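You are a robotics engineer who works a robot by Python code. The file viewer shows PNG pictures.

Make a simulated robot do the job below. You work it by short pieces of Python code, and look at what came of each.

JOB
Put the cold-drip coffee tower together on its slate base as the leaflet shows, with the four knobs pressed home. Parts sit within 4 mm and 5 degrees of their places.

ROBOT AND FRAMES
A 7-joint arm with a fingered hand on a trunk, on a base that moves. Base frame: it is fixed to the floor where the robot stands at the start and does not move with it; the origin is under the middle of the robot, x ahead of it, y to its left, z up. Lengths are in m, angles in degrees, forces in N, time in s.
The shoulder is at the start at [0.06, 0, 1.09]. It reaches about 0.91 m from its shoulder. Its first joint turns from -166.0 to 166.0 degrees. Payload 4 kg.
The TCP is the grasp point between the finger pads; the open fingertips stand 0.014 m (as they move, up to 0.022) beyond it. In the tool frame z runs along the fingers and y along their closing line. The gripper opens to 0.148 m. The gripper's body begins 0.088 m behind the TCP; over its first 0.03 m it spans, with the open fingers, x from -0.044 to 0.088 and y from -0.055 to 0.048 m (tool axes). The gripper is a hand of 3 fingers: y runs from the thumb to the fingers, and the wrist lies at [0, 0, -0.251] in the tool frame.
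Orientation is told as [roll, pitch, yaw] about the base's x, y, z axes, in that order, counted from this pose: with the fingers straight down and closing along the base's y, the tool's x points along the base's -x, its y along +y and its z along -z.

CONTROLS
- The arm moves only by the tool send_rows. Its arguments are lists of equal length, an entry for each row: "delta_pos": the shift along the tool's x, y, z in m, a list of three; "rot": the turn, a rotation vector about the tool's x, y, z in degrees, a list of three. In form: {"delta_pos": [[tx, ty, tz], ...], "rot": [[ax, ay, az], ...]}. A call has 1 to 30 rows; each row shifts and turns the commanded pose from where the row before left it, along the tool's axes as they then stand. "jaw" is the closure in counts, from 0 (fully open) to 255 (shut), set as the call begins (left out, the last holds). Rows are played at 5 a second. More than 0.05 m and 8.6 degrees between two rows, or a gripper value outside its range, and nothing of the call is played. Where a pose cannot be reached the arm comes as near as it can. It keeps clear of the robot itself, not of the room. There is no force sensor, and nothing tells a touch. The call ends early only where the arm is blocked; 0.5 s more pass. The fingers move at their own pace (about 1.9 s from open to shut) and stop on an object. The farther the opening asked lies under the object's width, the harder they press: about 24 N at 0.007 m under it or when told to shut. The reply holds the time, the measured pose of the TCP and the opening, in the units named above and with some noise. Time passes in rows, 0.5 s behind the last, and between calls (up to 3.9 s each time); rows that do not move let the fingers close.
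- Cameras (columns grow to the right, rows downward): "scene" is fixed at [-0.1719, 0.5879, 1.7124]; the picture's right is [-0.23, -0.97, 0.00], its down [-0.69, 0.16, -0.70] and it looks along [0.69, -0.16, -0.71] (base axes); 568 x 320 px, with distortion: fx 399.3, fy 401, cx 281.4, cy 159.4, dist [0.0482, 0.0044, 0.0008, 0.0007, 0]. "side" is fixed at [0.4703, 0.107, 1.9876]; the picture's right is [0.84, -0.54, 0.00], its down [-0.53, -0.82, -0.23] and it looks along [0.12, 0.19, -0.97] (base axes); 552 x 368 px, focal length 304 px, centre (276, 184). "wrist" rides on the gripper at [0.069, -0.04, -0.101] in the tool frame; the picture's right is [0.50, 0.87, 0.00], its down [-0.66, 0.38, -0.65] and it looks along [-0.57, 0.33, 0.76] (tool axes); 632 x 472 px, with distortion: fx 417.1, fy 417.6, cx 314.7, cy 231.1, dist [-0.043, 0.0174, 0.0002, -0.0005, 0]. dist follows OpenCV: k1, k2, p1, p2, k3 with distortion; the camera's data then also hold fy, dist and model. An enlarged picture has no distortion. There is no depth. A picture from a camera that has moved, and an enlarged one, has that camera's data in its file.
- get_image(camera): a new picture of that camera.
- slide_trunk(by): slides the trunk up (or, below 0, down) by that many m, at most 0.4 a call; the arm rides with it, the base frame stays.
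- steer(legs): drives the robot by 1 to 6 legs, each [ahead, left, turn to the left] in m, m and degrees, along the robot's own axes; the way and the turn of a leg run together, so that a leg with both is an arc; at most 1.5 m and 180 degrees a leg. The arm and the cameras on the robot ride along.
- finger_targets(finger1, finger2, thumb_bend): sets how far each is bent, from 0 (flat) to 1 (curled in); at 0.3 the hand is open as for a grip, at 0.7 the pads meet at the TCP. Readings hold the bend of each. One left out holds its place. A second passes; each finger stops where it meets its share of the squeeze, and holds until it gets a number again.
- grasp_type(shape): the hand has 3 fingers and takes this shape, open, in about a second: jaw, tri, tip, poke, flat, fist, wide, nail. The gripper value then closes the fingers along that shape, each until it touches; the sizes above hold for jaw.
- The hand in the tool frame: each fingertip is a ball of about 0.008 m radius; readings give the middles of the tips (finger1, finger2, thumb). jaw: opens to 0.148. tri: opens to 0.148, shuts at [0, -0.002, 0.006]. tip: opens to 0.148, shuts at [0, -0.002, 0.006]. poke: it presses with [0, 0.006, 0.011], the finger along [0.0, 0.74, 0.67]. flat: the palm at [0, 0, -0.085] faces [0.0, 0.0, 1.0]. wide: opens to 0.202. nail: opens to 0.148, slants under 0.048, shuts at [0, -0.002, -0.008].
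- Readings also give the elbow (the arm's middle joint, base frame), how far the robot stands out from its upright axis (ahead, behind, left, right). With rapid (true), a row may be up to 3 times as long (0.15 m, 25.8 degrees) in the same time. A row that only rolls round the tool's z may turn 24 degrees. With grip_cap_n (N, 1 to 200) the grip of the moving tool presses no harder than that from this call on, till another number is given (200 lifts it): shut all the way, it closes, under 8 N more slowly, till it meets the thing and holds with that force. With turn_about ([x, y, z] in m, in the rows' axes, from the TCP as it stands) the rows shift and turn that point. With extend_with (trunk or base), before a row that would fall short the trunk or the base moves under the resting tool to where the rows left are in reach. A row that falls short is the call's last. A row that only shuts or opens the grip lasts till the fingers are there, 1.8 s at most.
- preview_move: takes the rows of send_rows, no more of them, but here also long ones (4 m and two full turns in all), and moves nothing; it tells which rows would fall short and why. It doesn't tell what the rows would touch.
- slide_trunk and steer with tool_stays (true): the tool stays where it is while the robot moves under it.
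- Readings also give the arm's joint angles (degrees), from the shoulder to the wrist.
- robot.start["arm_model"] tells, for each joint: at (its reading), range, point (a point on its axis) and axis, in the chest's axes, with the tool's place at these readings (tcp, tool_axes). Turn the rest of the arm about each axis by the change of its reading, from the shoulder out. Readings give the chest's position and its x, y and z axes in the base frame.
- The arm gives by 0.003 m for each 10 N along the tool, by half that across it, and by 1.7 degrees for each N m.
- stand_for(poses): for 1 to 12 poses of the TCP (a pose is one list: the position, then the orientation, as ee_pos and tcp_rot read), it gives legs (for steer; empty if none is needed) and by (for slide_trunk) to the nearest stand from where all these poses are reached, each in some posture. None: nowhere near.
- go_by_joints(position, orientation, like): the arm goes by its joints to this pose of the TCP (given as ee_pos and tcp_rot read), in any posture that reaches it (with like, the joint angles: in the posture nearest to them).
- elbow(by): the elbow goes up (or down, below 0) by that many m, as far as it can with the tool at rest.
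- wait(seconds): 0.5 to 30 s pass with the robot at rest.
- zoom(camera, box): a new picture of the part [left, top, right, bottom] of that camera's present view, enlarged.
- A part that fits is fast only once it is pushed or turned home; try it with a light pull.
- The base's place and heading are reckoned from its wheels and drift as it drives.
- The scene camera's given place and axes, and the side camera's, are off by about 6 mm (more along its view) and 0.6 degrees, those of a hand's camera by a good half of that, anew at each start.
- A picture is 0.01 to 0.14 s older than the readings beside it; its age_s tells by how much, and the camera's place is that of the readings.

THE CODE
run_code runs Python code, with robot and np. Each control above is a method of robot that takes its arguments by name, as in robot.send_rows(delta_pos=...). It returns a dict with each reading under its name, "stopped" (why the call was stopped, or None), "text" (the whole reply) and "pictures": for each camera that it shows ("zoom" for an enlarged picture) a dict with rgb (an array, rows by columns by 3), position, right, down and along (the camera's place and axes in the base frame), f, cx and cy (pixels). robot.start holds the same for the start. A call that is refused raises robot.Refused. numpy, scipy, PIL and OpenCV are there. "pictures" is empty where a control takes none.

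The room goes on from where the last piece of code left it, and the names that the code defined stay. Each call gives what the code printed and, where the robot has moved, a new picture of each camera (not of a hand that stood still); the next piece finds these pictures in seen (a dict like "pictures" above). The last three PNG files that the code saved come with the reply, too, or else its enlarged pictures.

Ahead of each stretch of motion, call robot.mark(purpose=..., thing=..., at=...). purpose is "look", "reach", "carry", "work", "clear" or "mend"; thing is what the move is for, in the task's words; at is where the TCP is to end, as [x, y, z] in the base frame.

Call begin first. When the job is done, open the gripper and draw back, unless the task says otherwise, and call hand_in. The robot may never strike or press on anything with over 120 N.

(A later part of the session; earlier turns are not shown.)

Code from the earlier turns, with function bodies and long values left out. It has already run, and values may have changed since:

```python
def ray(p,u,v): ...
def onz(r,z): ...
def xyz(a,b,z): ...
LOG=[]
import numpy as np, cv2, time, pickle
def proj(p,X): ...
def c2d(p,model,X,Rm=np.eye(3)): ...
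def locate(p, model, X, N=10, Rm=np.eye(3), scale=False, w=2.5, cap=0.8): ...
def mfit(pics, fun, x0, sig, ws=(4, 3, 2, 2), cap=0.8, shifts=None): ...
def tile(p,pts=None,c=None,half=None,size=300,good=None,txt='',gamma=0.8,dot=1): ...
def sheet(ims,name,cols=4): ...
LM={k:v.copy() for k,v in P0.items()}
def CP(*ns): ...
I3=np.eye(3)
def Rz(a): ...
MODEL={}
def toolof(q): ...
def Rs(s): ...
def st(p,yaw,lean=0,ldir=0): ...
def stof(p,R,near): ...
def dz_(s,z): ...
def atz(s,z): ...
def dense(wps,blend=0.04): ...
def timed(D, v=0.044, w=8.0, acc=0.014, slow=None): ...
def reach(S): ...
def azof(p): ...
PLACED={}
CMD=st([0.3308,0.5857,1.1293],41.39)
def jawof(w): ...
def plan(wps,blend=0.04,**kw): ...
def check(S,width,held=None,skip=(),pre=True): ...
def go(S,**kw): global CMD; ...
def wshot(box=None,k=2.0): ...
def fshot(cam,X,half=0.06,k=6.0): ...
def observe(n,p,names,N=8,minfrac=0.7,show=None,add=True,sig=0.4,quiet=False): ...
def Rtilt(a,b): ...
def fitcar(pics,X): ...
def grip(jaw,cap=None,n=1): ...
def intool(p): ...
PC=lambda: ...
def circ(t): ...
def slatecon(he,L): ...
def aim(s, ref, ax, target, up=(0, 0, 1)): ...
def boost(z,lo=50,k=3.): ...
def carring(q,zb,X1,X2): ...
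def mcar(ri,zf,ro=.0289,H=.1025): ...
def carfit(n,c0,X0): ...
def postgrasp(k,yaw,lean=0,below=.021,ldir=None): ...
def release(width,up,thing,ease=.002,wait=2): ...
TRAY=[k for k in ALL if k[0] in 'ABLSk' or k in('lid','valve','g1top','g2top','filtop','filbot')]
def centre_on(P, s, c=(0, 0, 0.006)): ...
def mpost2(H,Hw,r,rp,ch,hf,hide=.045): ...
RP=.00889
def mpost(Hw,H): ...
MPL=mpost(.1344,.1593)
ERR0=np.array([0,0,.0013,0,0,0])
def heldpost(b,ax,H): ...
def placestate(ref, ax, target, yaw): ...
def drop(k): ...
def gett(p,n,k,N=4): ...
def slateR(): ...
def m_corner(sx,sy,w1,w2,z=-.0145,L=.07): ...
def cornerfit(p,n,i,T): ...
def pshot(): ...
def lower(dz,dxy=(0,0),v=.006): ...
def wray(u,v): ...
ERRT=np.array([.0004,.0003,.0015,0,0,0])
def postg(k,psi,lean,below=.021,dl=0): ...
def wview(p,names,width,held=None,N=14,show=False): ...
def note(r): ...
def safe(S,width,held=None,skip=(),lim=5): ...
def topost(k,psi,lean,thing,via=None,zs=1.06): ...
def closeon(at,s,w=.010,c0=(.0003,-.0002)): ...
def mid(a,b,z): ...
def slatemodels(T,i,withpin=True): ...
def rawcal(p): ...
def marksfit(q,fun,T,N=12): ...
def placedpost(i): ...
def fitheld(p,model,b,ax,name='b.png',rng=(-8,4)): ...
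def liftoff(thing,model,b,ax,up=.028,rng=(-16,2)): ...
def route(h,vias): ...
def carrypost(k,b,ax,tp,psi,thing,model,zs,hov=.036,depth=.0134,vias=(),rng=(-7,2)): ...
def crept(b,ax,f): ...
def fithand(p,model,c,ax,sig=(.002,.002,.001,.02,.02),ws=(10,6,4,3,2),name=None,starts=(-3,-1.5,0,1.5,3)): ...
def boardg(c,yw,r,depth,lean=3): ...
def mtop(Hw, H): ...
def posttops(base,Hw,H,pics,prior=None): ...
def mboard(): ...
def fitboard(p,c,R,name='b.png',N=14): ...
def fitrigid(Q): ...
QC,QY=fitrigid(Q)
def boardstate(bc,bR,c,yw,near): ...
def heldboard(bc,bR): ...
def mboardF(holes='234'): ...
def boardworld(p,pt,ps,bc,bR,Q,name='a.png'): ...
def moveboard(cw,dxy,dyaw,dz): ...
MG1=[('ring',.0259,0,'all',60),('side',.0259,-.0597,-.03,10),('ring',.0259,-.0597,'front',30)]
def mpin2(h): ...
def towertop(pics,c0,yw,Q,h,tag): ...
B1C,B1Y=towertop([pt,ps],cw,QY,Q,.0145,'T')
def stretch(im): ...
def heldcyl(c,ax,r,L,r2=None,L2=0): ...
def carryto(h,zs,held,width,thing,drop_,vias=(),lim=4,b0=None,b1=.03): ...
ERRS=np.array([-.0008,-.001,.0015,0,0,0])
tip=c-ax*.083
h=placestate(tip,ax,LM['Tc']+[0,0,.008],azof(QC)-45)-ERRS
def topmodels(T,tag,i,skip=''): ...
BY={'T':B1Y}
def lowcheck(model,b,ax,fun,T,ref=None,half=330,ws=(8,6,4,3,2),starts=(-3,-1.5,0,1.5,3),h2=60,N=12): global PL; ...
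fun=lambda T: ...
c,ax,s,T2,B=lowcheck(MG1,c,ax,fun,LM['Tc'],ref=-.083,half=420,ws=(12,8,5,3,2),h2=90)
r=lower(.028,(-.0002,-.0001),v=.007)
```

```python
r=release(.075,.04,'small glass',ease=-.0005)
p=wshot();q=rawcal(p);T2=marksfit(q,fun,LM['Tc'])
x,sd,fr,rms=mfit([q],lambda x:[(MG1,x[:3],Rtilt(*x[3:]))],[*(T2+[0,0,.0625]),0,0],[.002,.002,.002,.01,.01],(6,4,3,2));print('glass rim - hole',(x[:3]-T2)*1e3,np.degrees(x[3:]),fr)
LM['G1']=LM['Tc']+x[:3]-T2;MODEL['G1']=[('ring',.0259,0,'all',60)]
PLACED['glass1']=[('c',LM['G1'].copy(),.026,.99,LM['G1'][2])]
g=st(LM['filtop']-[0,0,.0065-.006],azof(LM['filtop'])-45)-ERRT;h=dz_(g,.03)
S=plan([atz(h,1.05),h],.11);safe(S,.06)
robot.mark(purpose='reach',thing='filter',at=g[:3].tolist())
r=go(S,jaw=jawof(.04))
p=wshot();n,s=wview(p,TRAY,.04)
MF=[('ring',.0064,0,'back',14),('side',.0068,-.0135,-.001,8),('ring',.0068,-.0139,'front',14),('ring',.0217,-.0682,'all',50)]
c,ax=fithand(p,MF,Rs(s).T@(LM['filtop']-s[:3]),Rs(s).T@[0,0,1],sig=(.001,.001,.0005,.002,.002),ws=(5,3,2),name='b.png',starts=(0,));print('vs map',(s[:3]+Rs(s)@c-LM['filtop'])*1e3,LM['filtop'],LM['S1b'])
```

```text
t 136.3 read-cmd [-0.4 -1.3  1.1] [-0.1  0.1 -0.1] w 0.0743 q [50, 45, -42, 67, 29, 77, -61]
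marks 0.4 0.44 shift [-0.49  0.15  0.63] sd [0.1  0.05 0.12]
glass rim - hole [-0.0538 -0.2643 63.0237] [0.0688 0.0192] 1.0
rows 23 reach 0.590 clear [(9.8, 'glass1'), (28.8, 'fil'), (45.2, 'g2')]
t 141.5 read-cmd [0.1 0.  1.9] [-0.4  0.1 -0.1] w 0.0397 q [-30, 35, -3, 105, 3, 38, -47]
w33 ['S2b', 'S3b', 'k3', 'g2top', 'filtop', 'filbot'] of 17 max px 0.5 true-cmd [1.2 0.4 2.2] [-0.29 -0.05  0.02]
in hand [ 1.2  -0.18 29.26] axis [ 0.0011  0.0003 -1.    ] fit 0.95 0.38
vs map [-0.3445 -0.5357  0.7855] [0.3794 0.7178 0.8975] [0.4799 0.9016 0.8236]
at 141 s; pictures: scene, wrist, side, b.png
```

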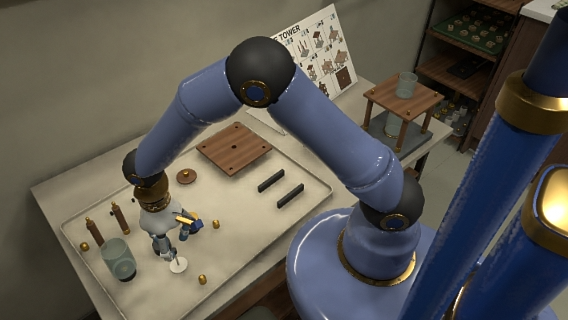

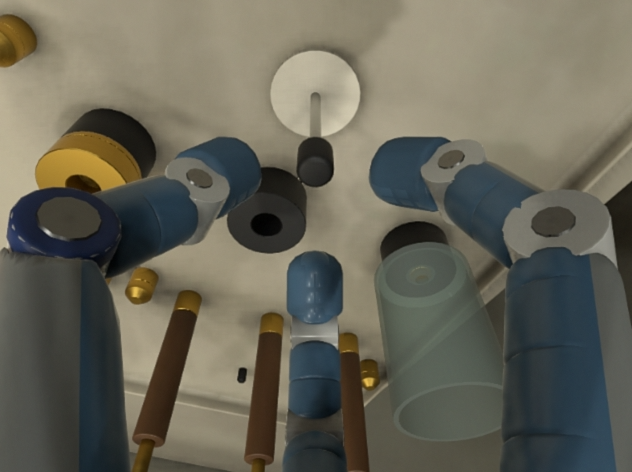

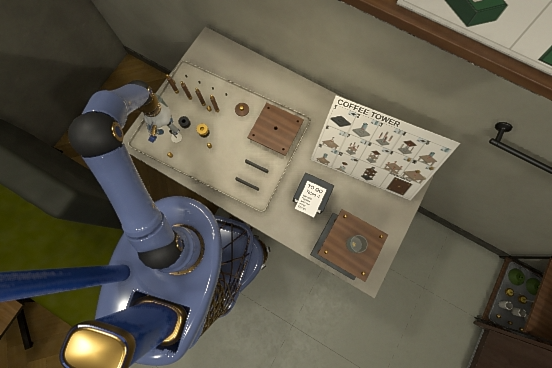

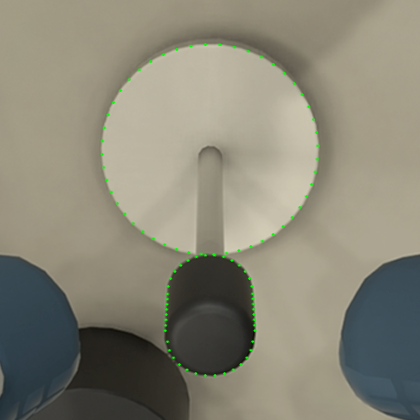

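```python
X=(s[:3]+Rs(s)@c+LM['filtop'])/2
g=centre_on(X-[0,0,.007],s,(.0003,-.0002,.006))
r=go(plan([dz_(g,.015),g],.01,v=.015,acc=.006))
r=go(np.array([CMD]*5),jaw=jawof(.007));print(r['fingertips'],circ(r['fingertips']))
robot.mark(purpose='carry',thing='filter',at=dz_(CMD,.025)[:3].tolist())
r=go(plan([dz_(CMD,.025)],v=.012,acc=.005));print(circ(r['fingertips']))
for k in('fil','filtop','filbot'): drop(k)
p=wshot();MF2=[('ring',.0064,0,'back',14),('ring',.0068,-.0139,'front',10),('side',.0024,-.06,-.025,10),('ring',.0217,-.0682,'all',60)]
c,ax=fithand(p,MF2,[0,0,-.002],[0,0,-1],name='b.png',ws=(14,8,5,3,2))
```

```text
t 142.7 read-cmd [ 1.5 -0.6  2. ] [-0.4  0.1 -0.1] w 0.0397 q [-30, 39, -3, 106, 3, 34, -47]
t 144.3 read-cmd [ 1.5 -0.5  2.1] [-0.4  0.1 -0.1] w 0.0114 q [-30, 39, -3, 106, 3, 34, -47]
[[0.01, 0.0061, 0.0049], [-0.0112, 0.006, 0.0049], [0.0005, -0.0117, 0.0045]] (array([-0.57,  0.31]), np.float64(12.06))
t 145.5 read-cmd [-0.3 -0.8  1.6] [-0.4  0.1 -0.1] w 0.0122 q [-30, 36, -3, 106, 3, 37, -47]
(array([-0.57,  0.31]), np.float64(12.06))
in hand [ 0.84  0.78 -2.93] axis [-0.0044 -0.0066 -1.    ] fit 0.81 0.42
at 145 s; pictures: scene, wrist, side, b.png
```

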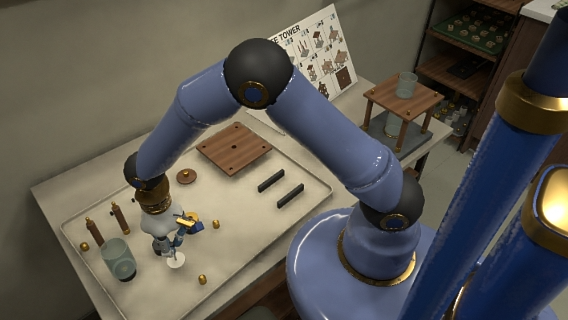

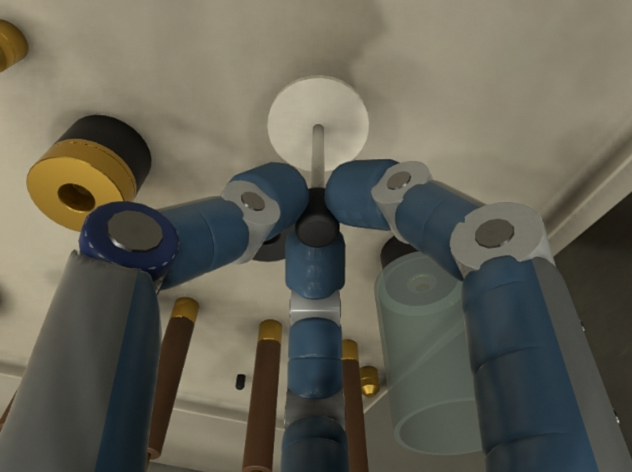

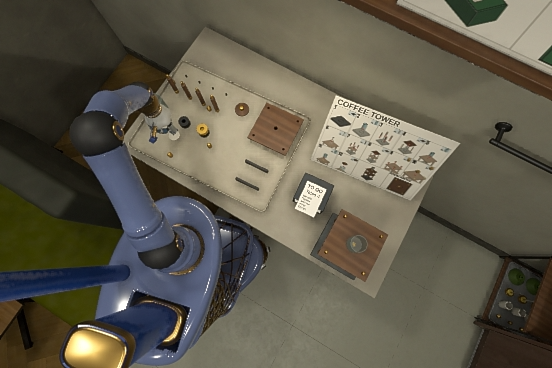

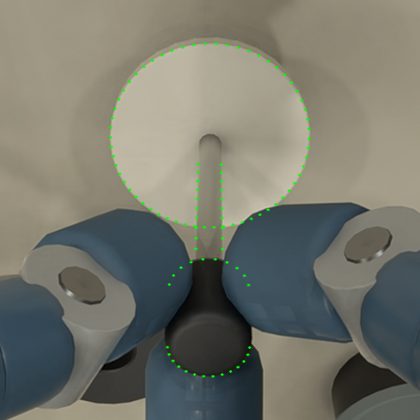

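```python
ERRS=np.array([-.0004,-.001,.001,0,0,0])
tip=c-ax*.0742;h=placestate(tip,ax,LM['G1']+[0,0,.007],azof(QC)-45)-ERRS
held=heldcyl(c-ax*.068,ax,.0217,.0062)
r=carryto(h,1.15,held,.008,'filter',.064,lim=3,b0=.16);print(circ(r['fingertips']))
fun=lambda T:topmodels(T+LM['Tc']-LM['G1'],'T','c',skip='c')+[([('ring',.0259,0,'front',40),('ring',.0235,0,'front',30)],T,I3)]
c,ax,s,T2,B=lowcheck(MF2,c,ax,fun,LM['G1'],ref=-.0742,half=420,ws=(12,8,5,3,2),h2=150)
```

```text
rows 24 reach 0.609 clear [(6.0, 'glass1'), (31.6, 'h1'), (33.6, 'tray')]
t 151.0 read-cmd [ 1.  -0.6  2. ] [-0.2 -0.1 -0.1] w 0.0125 q [49, 45, -46, 59, 30, 86, -61]
(array([-0.48,  0.26]), np.float64(12.0))
in hand [ 1.04  1.17 -3.86] axis [ 0.0021 -0.0044 -1.    ] fit 0.83 0.39
marks 0.33 0.39 shift [ 0.44 -0.19  0.3 ] sd [0.07 0.07 0.19]
part-target [2.24 0.53 8.83] axis [0.25 0.44]
at 151 s; pictures: scene, wrist, side, a.png
```

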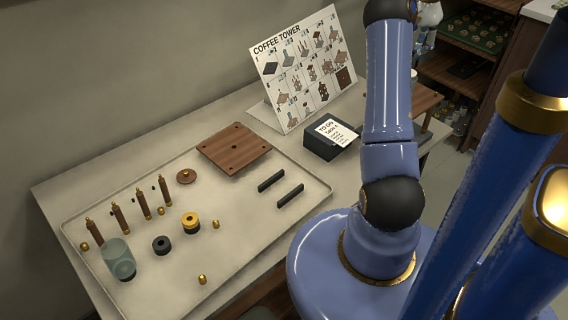

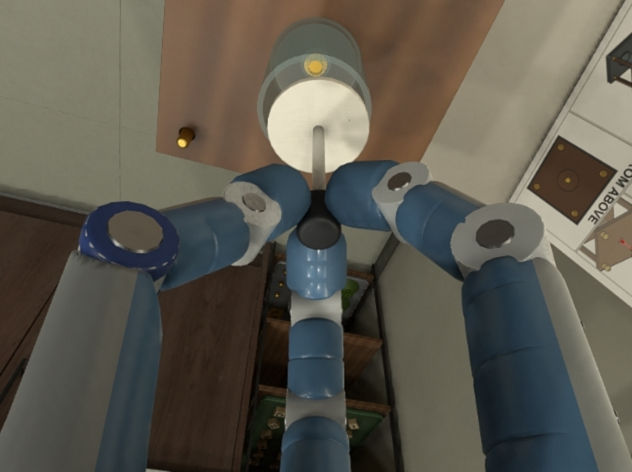

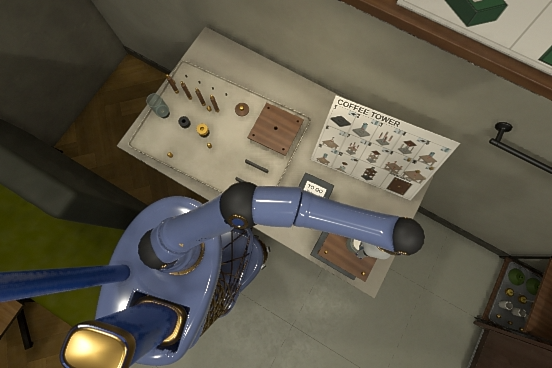

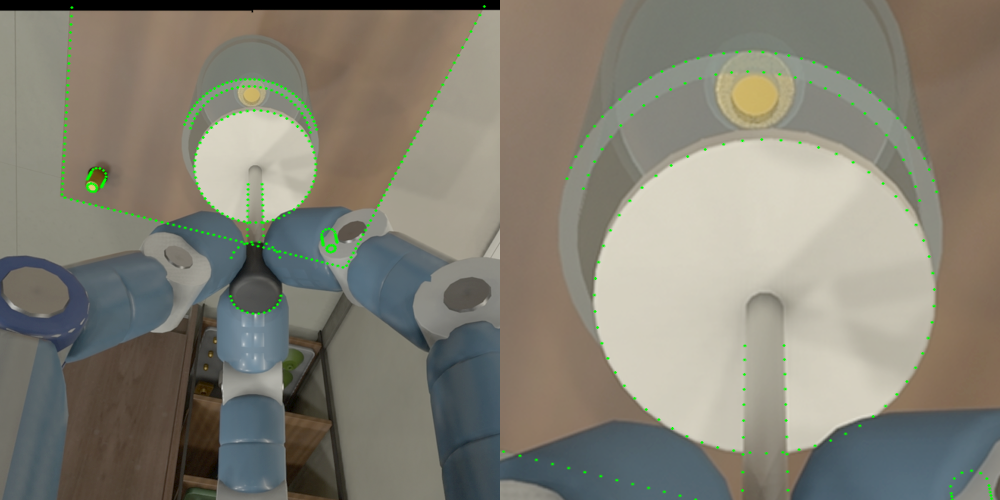

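```python
g=CMD.copy();g[:2]+=[-.0022,-.0005]
S=plan([dz_(g,-.002),dz_(g,-.0088-.055)],.001,v=.012,acc=.003,slow=lambda D:np.where(CMD[2]-D[:,2]<.014,.005,1));r=go(S)
c2,ax2,s,T2,B=lowcheck(MF2,c,ax,fun,LM['G1'],ref=-.0742,half=420,ws=(8,5,3,2),h2=260)
```

```text
t 153.3 read-cmd [-2.7 -2.2  1.4] [-0.2 -0.1  0. ] w 0.0125 q [47, 47, -46, 69, 32, 76, -64]
in hand [ 0.6   1.32 -3.35] axis [-0.003  -0.0104 -0.9999] fit 0.85 0.37
marks 0.37 0.46 shift [-2.48 -0.35 -0.8 ] sd [0.06 0.05 0.11]
part-target [ -1.12  -1.03 -55.48] axis [-0.04  0.06]
at 153 s; pictures: scene, wrist, side, a.png
```

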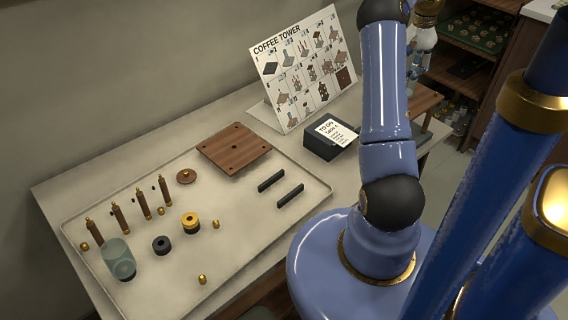

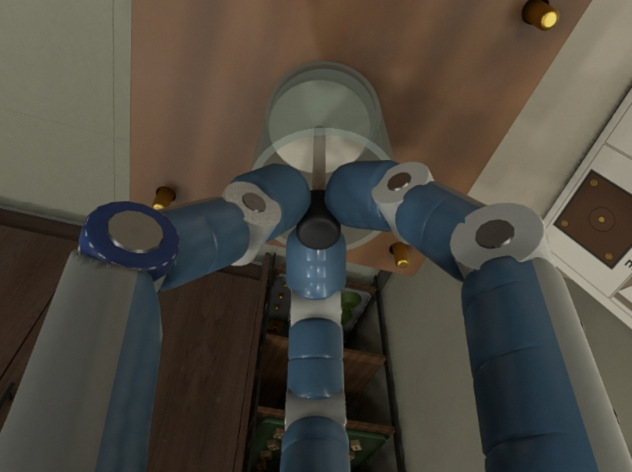

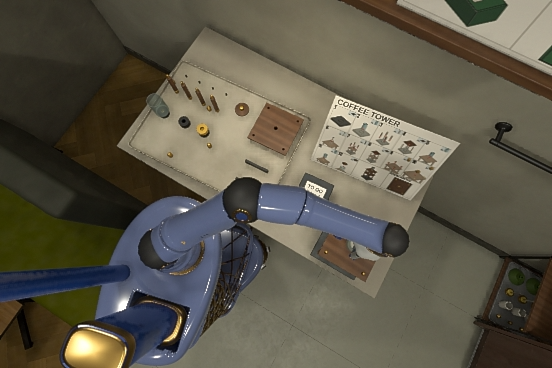

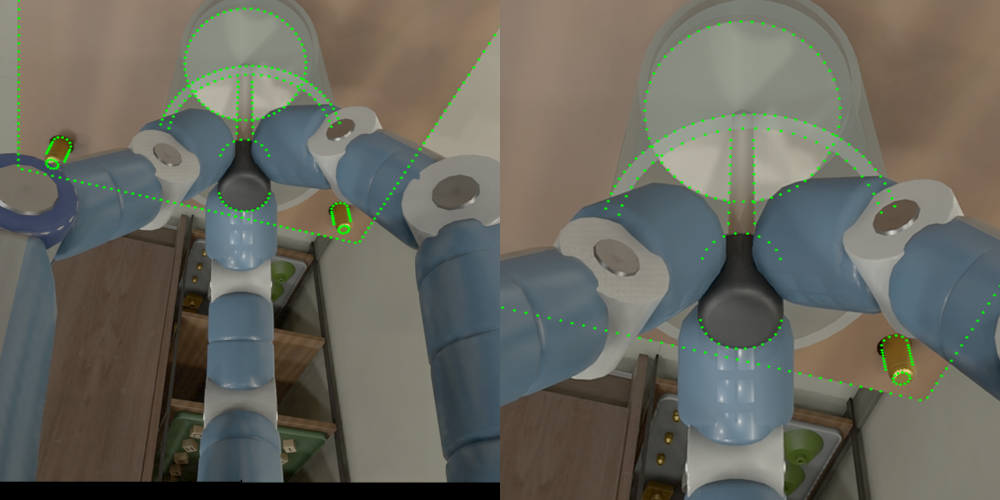

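```python
r=lower(.0045,(.0009,.0008),v=.003)
c3,ax3,s,T2,B=lowcheck(MF2,c2,ax2,fun,LM['G1'],ref=-.0742,half=420,ws=(8,5,3,2),h2=260)
```

```text
t 154.2 read-cmd [-2.3 -1.4  3.5] [-0.2 -0.  -0.1] w 0.0124 q [47, 47, -46, 69, 32, 76, -64]
in hand [ 0.38  1.45 -3.43] axis [-0.0052 -0.0062 -1.    ] fit 0.81 0.38
marks 0.43 0.5 shift [-1.43  0.57  0.8 ] sd [0.05 0.05 0.08]
part-target [ -0.22  -0.92 -59.01] axis [0.06 0.12]
at 154 s; pictures: scene, wrist, side, a.png
```

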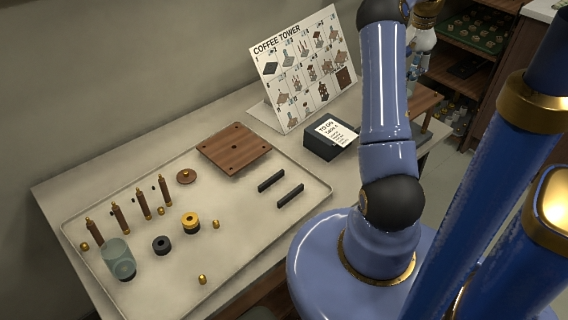

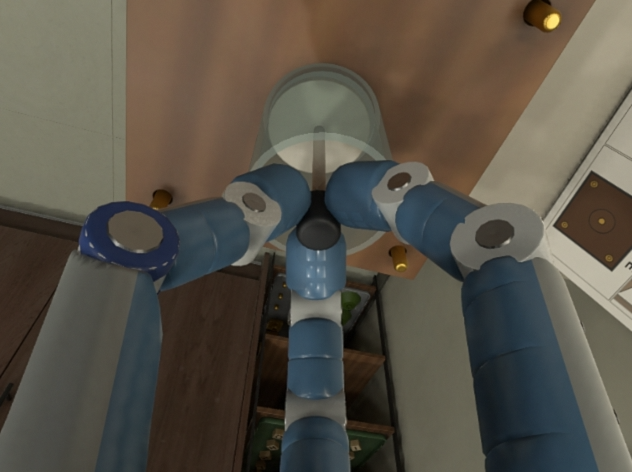

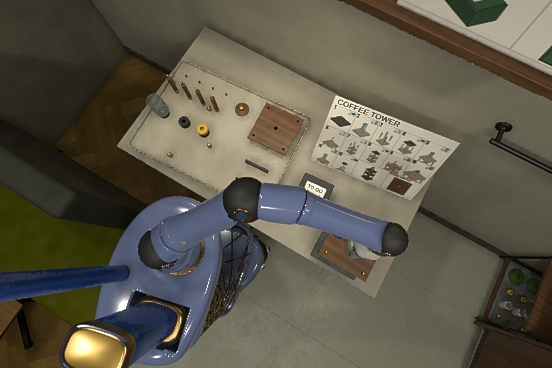

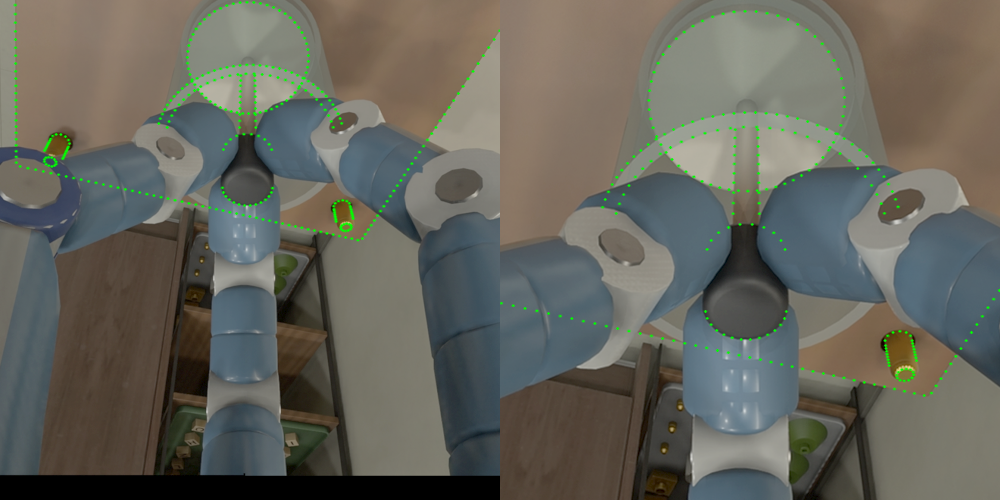

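```python
r=release(.021,.032,'filter',ease=.0015)
p=wshot();q=rawcal(p);T2=marksfit(q,fun,LM['G1'])
x,sd,fr,rms=mfit([q],lambda x:[(MF,x[:3],Rtilt(*x[3:]))],[*(T2+[0,0,.0152]),0,0],[.002,.002,.002,.01,.01],(8,6,4,3,2));print('filter knob - rim',(x[:3]-T2)*1e3,np.degrees(x[3:]),fr)
im1=tile(q,c2d(q,MF,x[:3],Rtilt(*x[3:]))[0],size=400)
PLACED['filter']=[('c',LM['G1'].copy(),.008,.99,LM['G1'][2]+.016)]
vs=['w32','scene','side','w3']
x,sd,fr,rms=mfit(CP(*vs),lambda x:[([('ring',RP,0,'front',18),('ring',RP,.0174,'front',14),('side',RP,.001,x[3]-.001,30),('ring',RP,x[3]-.0005,'back',12),('side',.0039,x[3]+.006,x[4]-.004,8),('ring',.0024,x[4],'back',8),('ring',.0039,x[3],'front',8)],x[:3],I3)],[*LM['S3b'],.1045,.1267],[.0005]*3+[.002,.002],(5,4,3,2));print(x*1e3,fr,rms,LM['S3b'])
HWS,HSS=x[3],x[4]
def mpost(Hw,H,hide=.045):
    return [('ring',RP,0,'front',18),('ring',RP,.0174,'front',14),('side',RP,.001,Hw-hide,30),('side',RP,Hw-.006,Hw-.001,3),('ring',RP,Hw-.0005,'back',12),('side',.0039,Hw+.008,H-.004,8),('ring',.0024,H,'back',8),('ring',.0039,Hw,'front',8)]
MPS=mpost(HWS,HSS)
q=CP('w32')[0];sheet([im1,tile(q,c2d(q,MPS,x[:3])[0],size=400)],'a.png')
for k,lean in(('S4',10),('S3',0),('S2',0),('S1',6)):
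    g=postg(k,-30,lean);print(k,end=' ');check(timed(dense([dz_(g,.075),g])),.045,skip=['tray']+['S'+i for i in '1234' if i>k[1]])
```

```text
t 156.4 read-cmd [-0.7 -1.3  2.4] [-0.2 -0.  -0.1] w 0.0197 q [48, 46, -46, 66, 31, 80, -62]
marks 0.46 0.4 shift [-0.94 -0.43  0.3 ] sd [0.06 0.05 0.13]
filter knob - rim [-1.1506 -0.3196 16.8136] [-0.1307  0.1603] 0.9680851063829787
[546.8307 790.0639 823.6873 104.4409 124.6536] 0.9705882352941176 0.2539923674910607 [0.5468 0.79   0.8236]
S4 rows 5 reach 0.528..0.534 psi -30..-30 clear [(11.6, 'S4', 3, 29), (31.6, 'S3', 3, 13), (49.7, 'k3', 5, 14), (67.7, 'valve', 5, 14)]
S3 rows 5 reach 0.597..0.604 psi -30..-30 clear [(12.3, 'S3', 3, 29), (34.6, 'S2', 3, 12), (51.9, 'k3', 5, 44), (74.6, 'g2', 5, 4)]
S2 rows 5 reach 0.628..0.634 psi -30..-30 clear [(12.3, 'S2', 3, 29), (32.6, 'g2', 5, 4), (36.5, 'S1', 3, 28), (75.8, 'k3', 5, 44)]
S1 rows 5 reach 0.637..0.643 psi -30..-30 clear [(12.1, 'S1', 3, 29), (23.7, 'g2', 5, 4), (55.6, 'k4', 5, 29), (74.8, 'h2', 5, 14)]
at 156 s; pictures: scene, wrist, side, a.png
```

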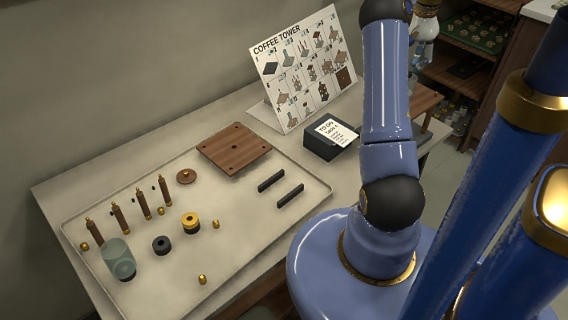

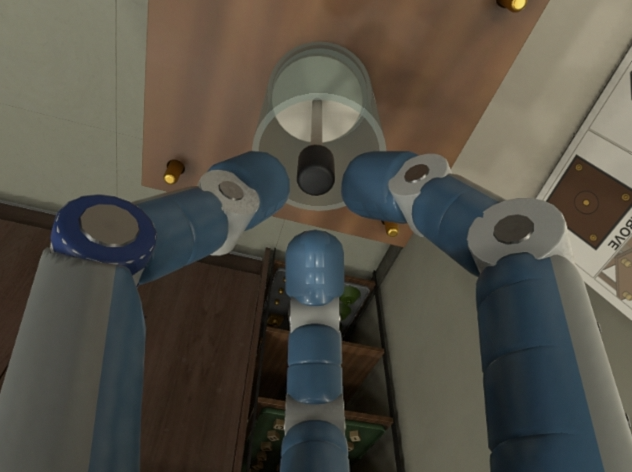

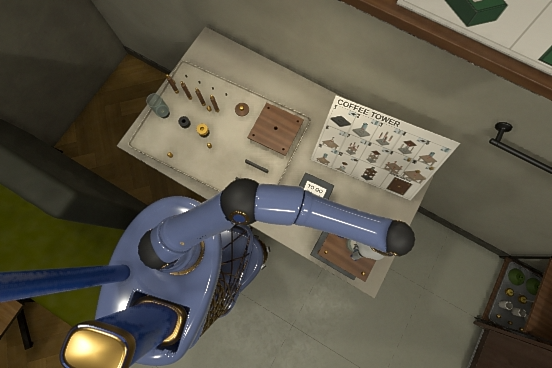

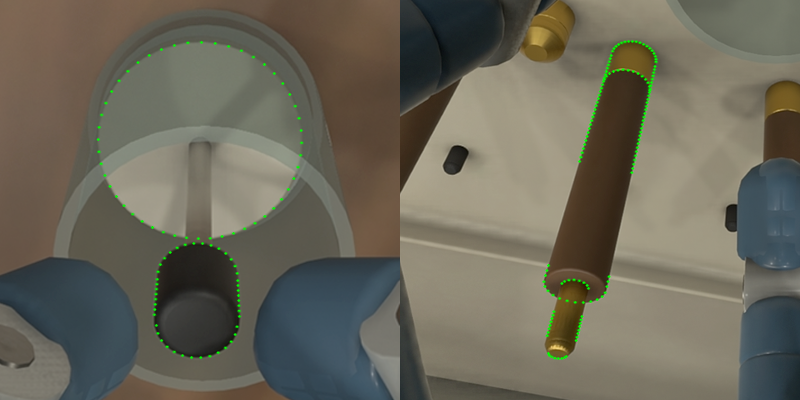

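```python
def topost(k,psi,lean,thing,zs=1.04,first=None,vias=()):
    g=postg(k,psi,lean)-ERRT;h=dz_(g,.075);h=atz(h,max(h[2],zs))
    wp=([] if first is None else [atz(CMD,first)])+route(h,vias)+[h,g];bl=([] if first is None else [first-CMD[2]-.001])+[.1]*len(vias)+[.05]
    S=plan(wp,bl,slow=lambda D:np.where(np.linalg.norm(D[:,:3]-g[:3],axis=1)<.05,.02,1))
    safe(S,.045);robot.mark(purpose='reach',thing=thing,at=g[:3].tolist());go(S,jaw=jawof(.045))
    p=wshot();n,s=wview(p,[m for m in TRAY if m!=k],.045)
    b0=Rs(s).T@(LM[k+'b']-s[:3]);ax0=Rs(s).T@[0,0,1]
    b,ax=fithand(p,MPL if k[0]=='L' else MPS,b0,ax0,sig=(.001,.001,.001,.002,.002),ws=(6,4,3,2),name='a.png',starts=(-1.5,0,1.5))
    at=b+ax*((.005-b[2])/ax[2]);print('at tips',at*1e3,'map',(b0+ax0*((.005-b0[2])/ax0[2]))*1e3);return b,ax,at,s
b,ax,at,s=topost('S4',-30,10,'short post',first=1.115)
```

```text
rows 24 reach 0.595 clear [(11.1, 'S4'), (19.7, 'filter'), (26.0, 'glass1')]
t 161.7 read-cmd [ 1.4 -1.2  1.2] [-0.3 -0.1 -0.2] w 0.0441 q [-18, 47, -14, 87, 17, 37, -72]
w34 ['S2b', 'S3b', 'k3', 'S4b', 'lid'] of 16 max px 0.5 true-cmd [2.4 0.1 0.9] [-0.27 -0.12 -0.09]
in hand [14.21 -6.29 87.29] axis [-0.1472  0.0853 -0.9854] fit 0.94 0.31
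at tips [1.9178 0.8387 5.    ] map [1.8347 1.0058 5.    ]
at 162 s; pictures: scene, wrist, side, a.png
```

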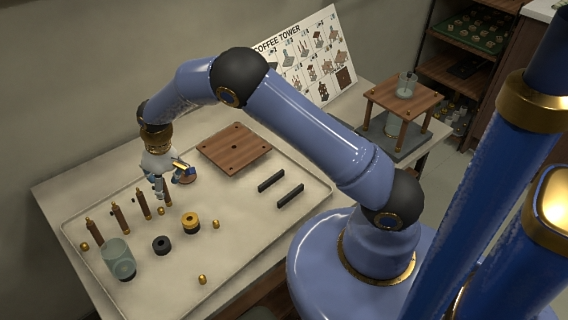

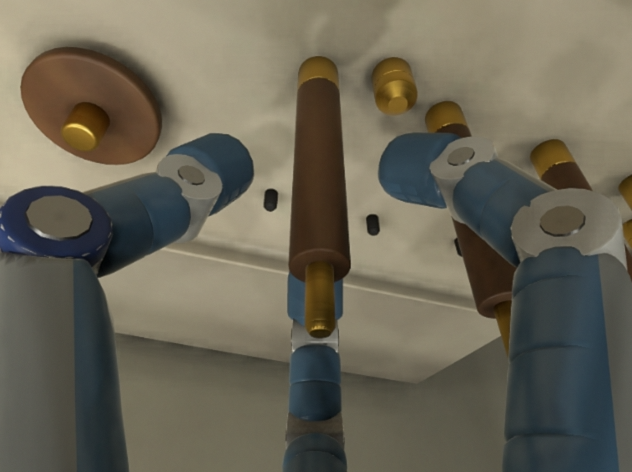

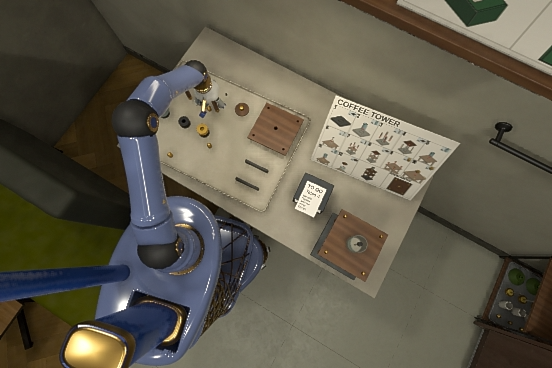

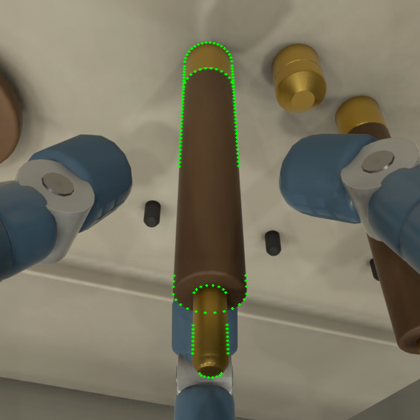

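```python
closeon(at,s)
b,ax=liftoff('short post',MPS,b-np.r_[at[:2],0],ax,up=.025,rng=(-9,2))
bp,ap=crept(b,ax,.75);h=placestate(bp,ap,LM['T2']+[0,0,.03],azof(LM['T2'])-30)-ERR0;print(h,reach([h,dz_(h,.015)]))
```

```text
t 162.8 read-cmd [ 2.2 -1.  -0.4] [-0.3 -0.1 -0.2] w 0.0161 q [-19, 47, -14, 87, 17, 37, -72]
[[0.013, 0.0071, 0.0045], [-0.0125, 0.0066, 0.0048], [-0.0001, -0.014, 0.0049]]
t 164.2 read-cmd [ 1.1 -1.4  2.4] [-0.3 -0.1 -0.2] w 0.0162 q [-19, 45, -15, 87, 16, 40, -71]
[[0.0111, 0.0072, 0.0048], [-0.0125, 0.0066, 0.0048], [-0.0005, -0.0129, 0.0048]]
in hand [ 9.75 -4.94 85.5 ] axis [-0.1055  0.0673 -0.9921] fit 0.82 0.28
[  0.7861  -0.0276   1.1197 -59.2124   4.8274  -2.426 ] [0.6636 0.6687]
at 164 s; pictures: scene, wrist, side, b.png
```

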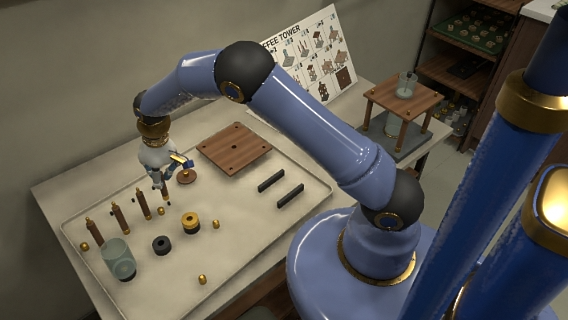

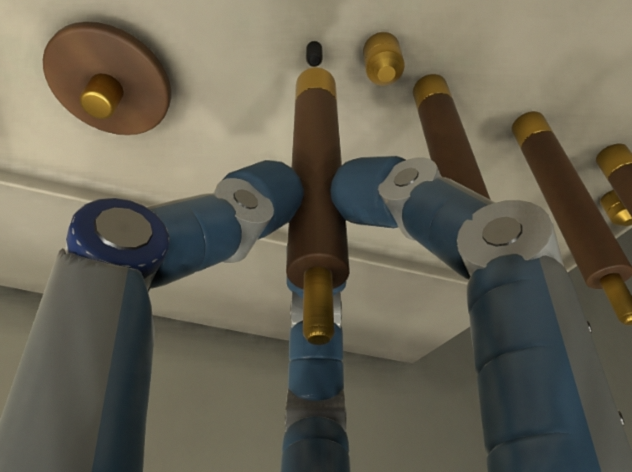

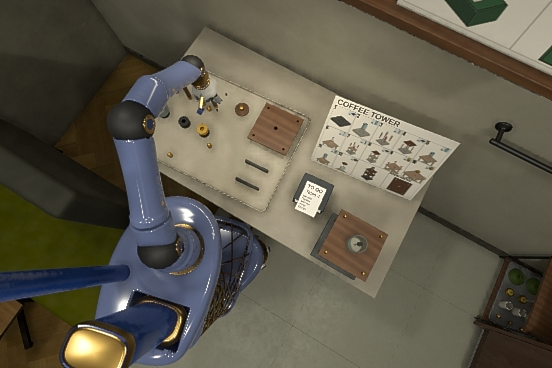

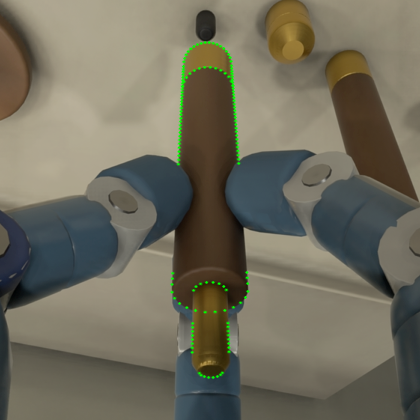

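```python
drop('S4')
def carryS(b,ax,i,hov=.022,psi=-30,vias=(),zs=1.12,up=.008,rng=(-6,2),f=1.):
    bp,ap=crept(b,ax,f);tp=LM['T'+i];h=placestate(bp,ap,tp+[0,0,hov],azof(tp)+psi)-ERRS;z1=h[2]+up
    S=plan([atz(CMD,zs)]+route(h,vias)+[atz(h,z1),h],[min(.15,zs-CMD[2]-.002)]+[.1]*len(vias)+[up*2]);safe(S[1:],.011,heldpost(b,ax,.128),lim=10)
    robot.mark(purpose='carry',thing='short post',at=dz_(h,-hov-.0145)[:3].tolist());go(S)
    p=wshot();b,ax=fitheld(p,MPS,b,ax,rng=rng,name=None)
    q=rawcal(p);fun=lambda T:topmodels(T,'T',i,skip='c'+''.join(ONT));Tm=marksfit(q,fun,tp);s=stof(*toolof(q),CMD[3])
    rr=locate(q,MODEL['T'+i],Tm,N=4);T=onz(ray(q,*rr['uv']),Tm[2]);B=s[:3]+Rs(s)@b
    print('pin direct - marks',((T-Tm)*1e3).round(2),round(rr['frac'],2),'bottom-pin',((B-T)*1e3).round(2),'axis',np.degrees(Rs(s)@ax)[:2].round(2))
    a=np.concatenate([c2d(q,*m)[0] for m in fun(Tm)]+[c2d(q,MPS,B,Rtilt(*(Rs(s)@ax)[:2]))[0]])
    sheet([tile(q,a,c=proj(q,T)+[0,280],half=400,size=500,gamma=.6),tile(q,rr['pts'],c=proj(q,T),half=45,size=500,gamma=.6)],'a.png')
    return b,ax,s,T,Tm
ONT=set()
b,ax,s,T,Tm=carryS(b,ax,'2',vias=[xyz(.72,-.15,1.122)])
```

```text
rows 23 reach 0.653 clear [(17.3, 'P2'), (19.3, 'k3'), (28.8, 'P1')]
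t 169.6 read-cmd [-0.7 -2.4  0.9] [ 0.  -0.2  0.2] w 0.0162 q [60, 59, -39, 31, 34, 88, -69]
in hand [ 6.78 -3.6  85.75] axis [-0.0701  0.0547 -0.996 ] fit 0.89 0.28
marks 0.2 0.46 shift [0.01 0.4  0.03] sd [0.46 0.24 0.93]
pin direct - marks [-0.18  0.25  0.  ] 0.74 bottom-pin [ 3.28 -3.29 21.27] axis [-1.5  1.2]
at 170 s; pictures: scene, wrist, side, a.png
```

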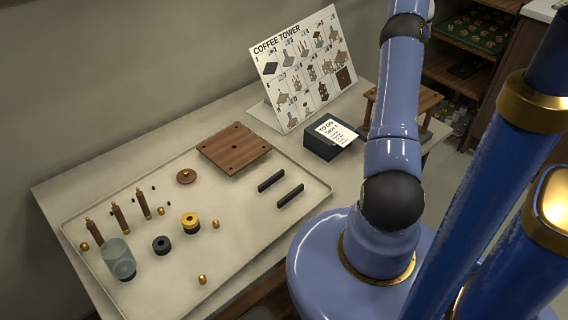

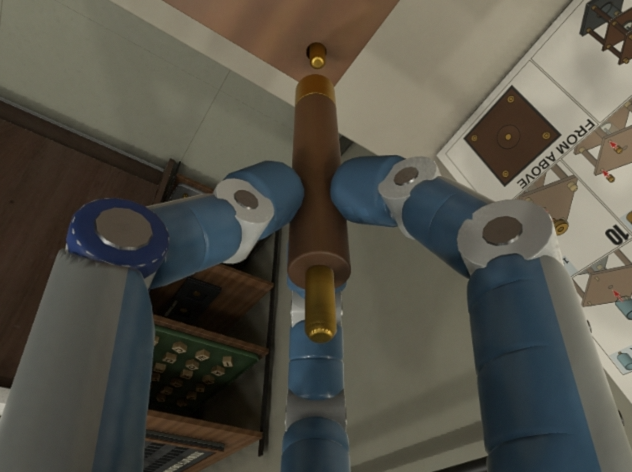

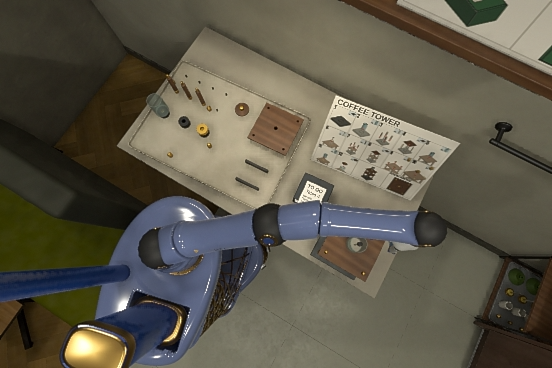

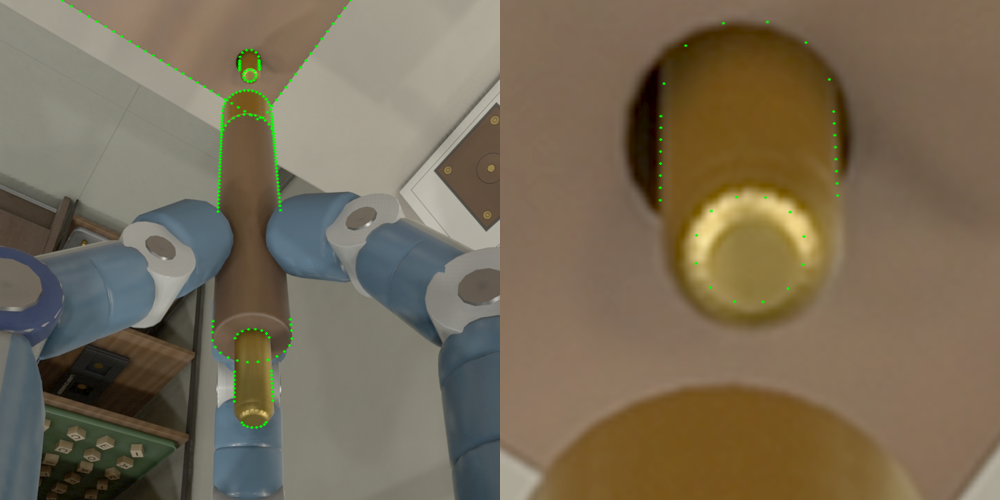

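```python
def mpin2(h): return [('ring',.00215,.0004,'all',14),('side',.004,-h+.001,-.004,8),('ring',.0032,-.0006,'back',8)]
for i in '1234': MODEL['T'+i]=mpin2(.0145)
def lowS(b,ax,s,T,Tm,i,f=.93,gap=.004):
    bp,ap=crept(b,ax,f);g=aim(s,bp,ap,T+[0,0,gap]);S=plan([dz_(g,.008),g],.006,v=.012,acc=.005);safe(S,.011);go(S)
    off=T-Tm;fun=lambda X:topmodels(X-off,'T',i,skip='c'+i+''.join(ONT))
    b1,ax1,s,T2,B=lowcheck(MPS,bp,ap,fun,T);print('crept',((Rs(s)@(b1-b))*1e3).round(2));return b1,ax1,s,T2,B,fun
T=T+[.00036,.00003,0]
b1,ax1,s,T2,B,fun=lowS(b,ax,s,T,Tm,'2')
```

```text
rows 3 reach 0.657 clear [(56.1, 'glass1'), (63.7, 'filter'), (75.0, 'P2')]
t 170.7 read-cmd [-0.6 -2.6  1.5] [-0.4  0.1  0.1] w 0.0164 q [61, 61, -38, 29, 34, 89, -68]
in hand [ 6.75 -3.61 85.67] axis [-0.0697  0.0548 -0.9961] fit 0.87 0.35
marks 0.16 0.18 shift [ 0.95 -0.23  0.05] sd [0.61 0.31 1.13]
part-target [0.24 0.89 5.04] axis [ 0.08 -0.02]
crept [ 0.   -0.03  0.08]
at 171 s; pictures: scene, wrist, side, a.png
```

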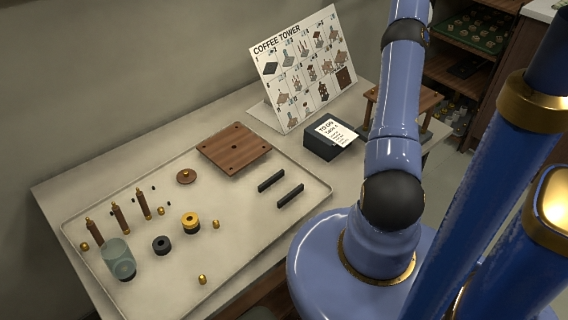

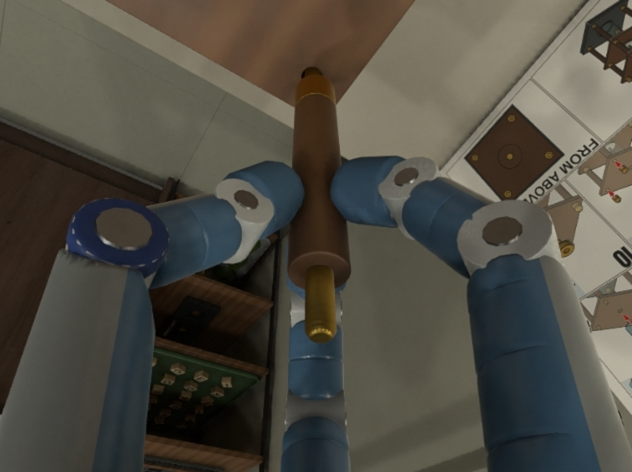

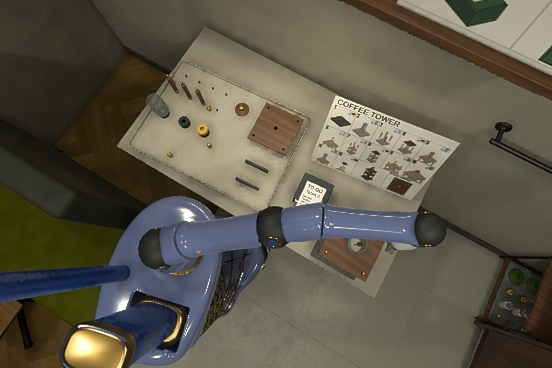

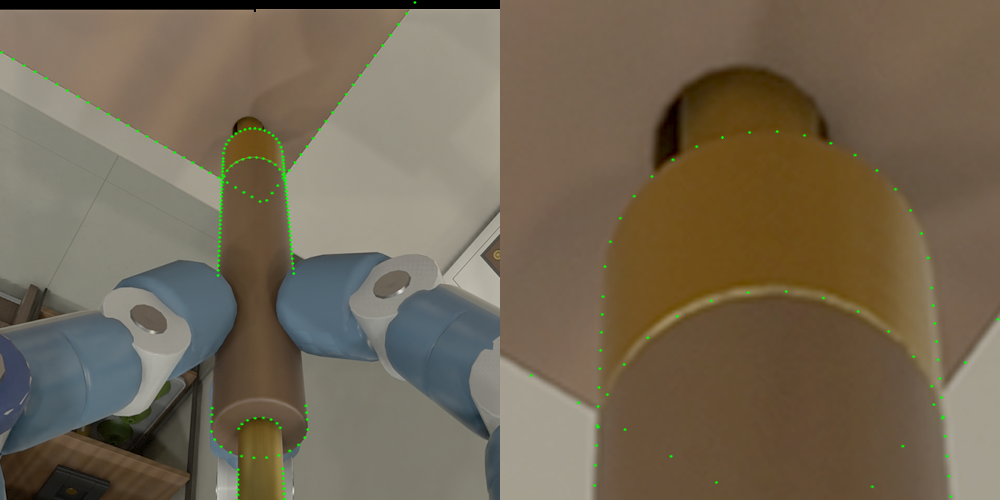

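```python
import inspect
robot.mark(purpose='carry',thing='short post',at=dz_(CMD,-.0208)[:3].tolist())
r=lower(.0208,(-.0002,-.0008))
print(r['ee_pos'],CMD,r['fingertips'])
b2,ax2,s2,T2_,B2=lowcheck(MPS,b1,ax1,fun,T)
print(((b2-b1)*1e3).round(2))
```

```text
t 172.2 read-cmd [-2.8 -1.6  2.7] [-0.4  0.2  0.2] w 0.0162 q [60, 60, -38, 35, 34, 85, -70]
[0.7827, -0.0275, 1.0766] [  0.7855  -0.0259   1.0739 -59.2362   4.5916  -1.8998] [[0.0119, 0.0068, 0.0049], [-0.0108, 0.0077, 0.0059], [-0.0005, -0.0129, 0.0048]]
in hand [ 6.2  -3.25 85.22] axis [-0.0611  0.0482 -0.997 ] fit 0.85 0.36
marks 0.17 0.15 shift [ 0.07 -1.77 -0.01] sd [0.68 0.33 1.11]
part-target [ -0.94  -0.06 -13.19] axis [-0.56  0.24]
[-0.55  0.37 -0.46]
at 172 s; pictures: scene, wrist, side, a.png
```

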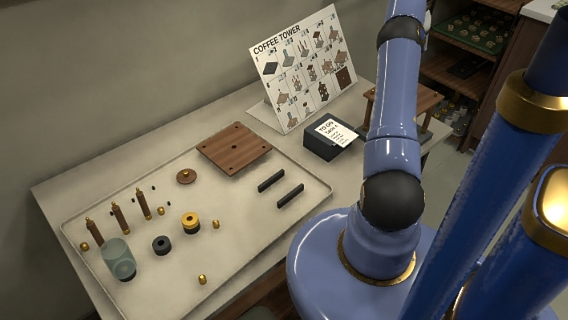

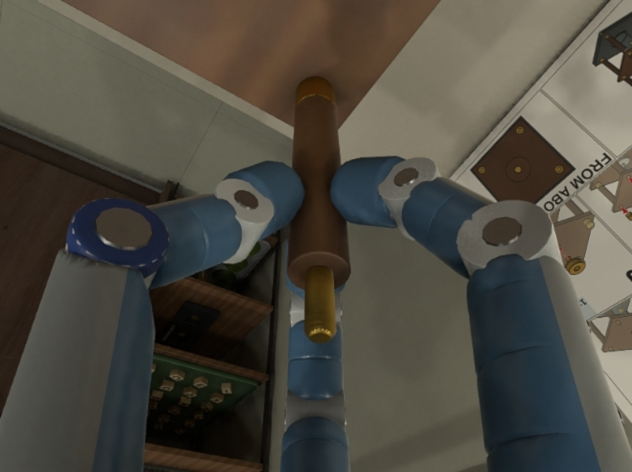

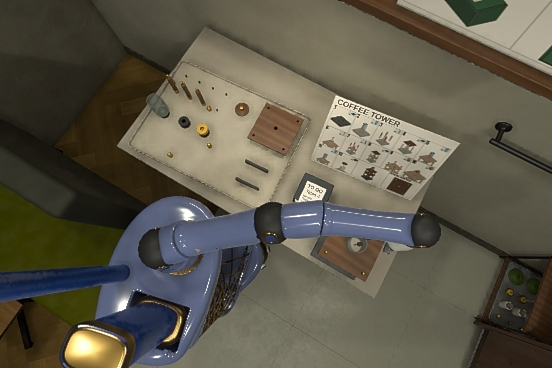

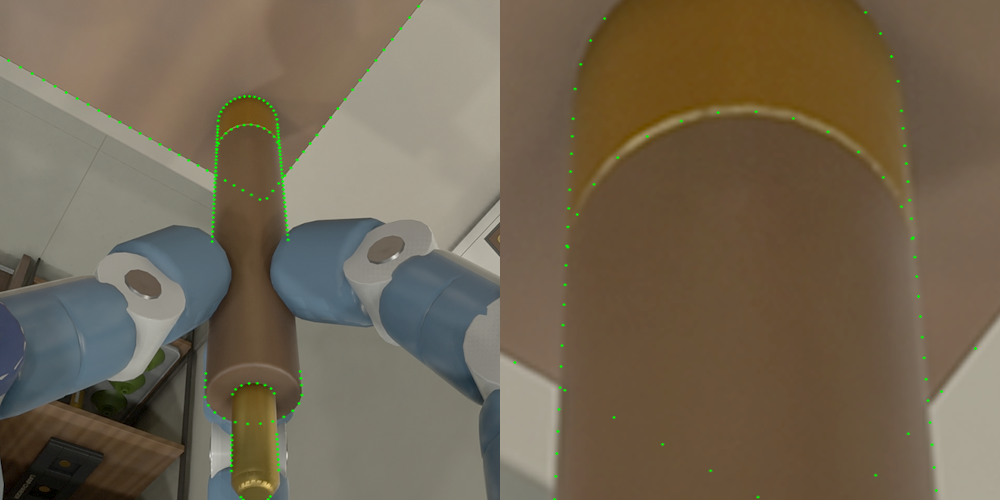

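```python
print(LM['T2'],LM['Tc'],T,T2_,B2)
for l in LOG[-5:]: print(l if not isinstance(l,dict) else {k:l[k] for k in l if k in('ee_pos','time','cmd')})
z=robot.zoom(camera='wrist',box=[265,50,365,125])
```

```text
[ 0.7864 -0.0266  1.0048] [0.699  0.0006 0.9899] [ 0.7866 -0.0259  1.0048] [ 0.7866 -0.0277  1.0048] [ 0.7857 -0.0277  0.9916]
{'ee_pos': [0.5795, 0.7325, 0.9111], 'cmd': array([ 0.5773,  0.7335,  0.9115, 20.7824,  6.3227,  7.7475])}
{'ee_pos': [0.5784, 0.7321, 0.9389], 'cmd': array([ 0.5773,  0.7335,  0.9365, 20.7824,  6.3227,  7.7475])}
{'ee_pos': [0.7857, -0.029, 1.1129], 'cmd': array([  0.7864,  -0.0266,   1.112 , -59.2124,   6.4218,  -3.2272])}
{'ee_pos': [0.7851, -0.0277, 1.0962], 'cmd': array([  0.7857,  -0.0251,   1.0947, -59.2362,   4.5916,  -1.8998])}
{'ee_pos': [0.7827, -0.0275, 1.0766], 'cmd': array([  0.7855,  -0.0259,   1.0739, -59.2362,   4.5916,  -1.8998])}
at 172 s; pictures: 950_zoom.png
```

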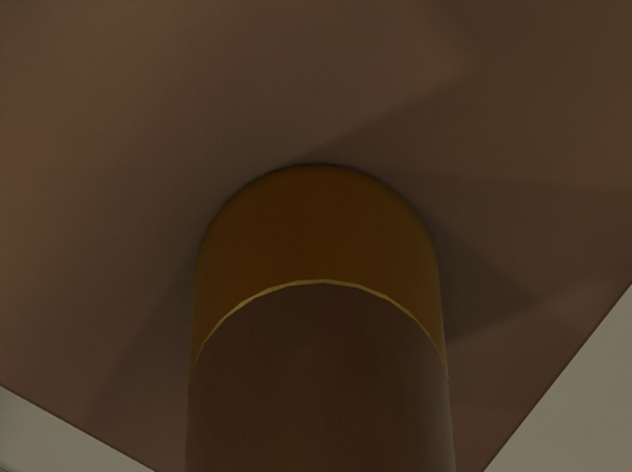

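```python
ONT.add('2')
def addSP(i): PLACED['SP'+i]=[('c',LM['T'+i].copy(),.009,.99,1.0945),('c',LM['T'+i].copy(),.004,.99,1.115)]
addSP('2')
a=dz_(CMD,.002)
for up,lean in((.06,8),(.065,9),(.07,10)):
    top=st(CMD[:3]+[0,0,up],CMD[3],lean,-20)
    S=np.r_[[CMD],np.linspace(CMD,a,3)[1:],timed(dense([a,top]))[1:]]
    print(up,lean,top,reach(S).max().round(4));check(S[3:],.045)
print(reach(np.array([CMD])))
ps=fshot('scene',LM['S2'],.2);pt=fshot('side',LM['S2'],.2)
ims=[]
for p_ in(ps,pt):
    a_=np.concatenate([c2d(p_,MPS,LM[k+'b'],I3)[0] for k in('S1','S2','S3')])
    ims.append(tile(p_,a_,size=500))
sheet(ims,'a.png')
```

```text
0.06 8 [  0.7855  -0.0259   1.1339 -59.2362   7.5175  -2.7362] 0.6565
rows 3 reach 0.652..0.656 psi -30..-30 clear [(11.6, 'SP2', 0, 29), (43.1, 'glass1', 0, 44), (54.3, 'filter', 0, 40), (67.8, 'P2', 0, 44)]
0.065 9 [  0.7855  -0.0259   1.1389 -59.2362   8.4572  -3.0782] 0.654
rows 3 reach 0.651..0.654 psi -30..-29 clear [(11.6, 'SP2', 0, 29), (43.4, 'glass1', 0, 44), (54.4, 'filter', 0, 40), (68.4, 'P2', 0, 44)]
0.07 10 [  0.7855  -0.0259   1.1439 -59.2362   9.3969  -3.4202] 0.6516
rows 4 reach 0.651..0.652 psi -30..-29 clear [(11.6, 'SP2', 0, 29), (42.3, 'glass1', 0, 44), (53.7, 'filter', 0, 40), (66.2, 'P2', 0, 44)]
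[0.6508]
at 172 s; pictures: a.png
```

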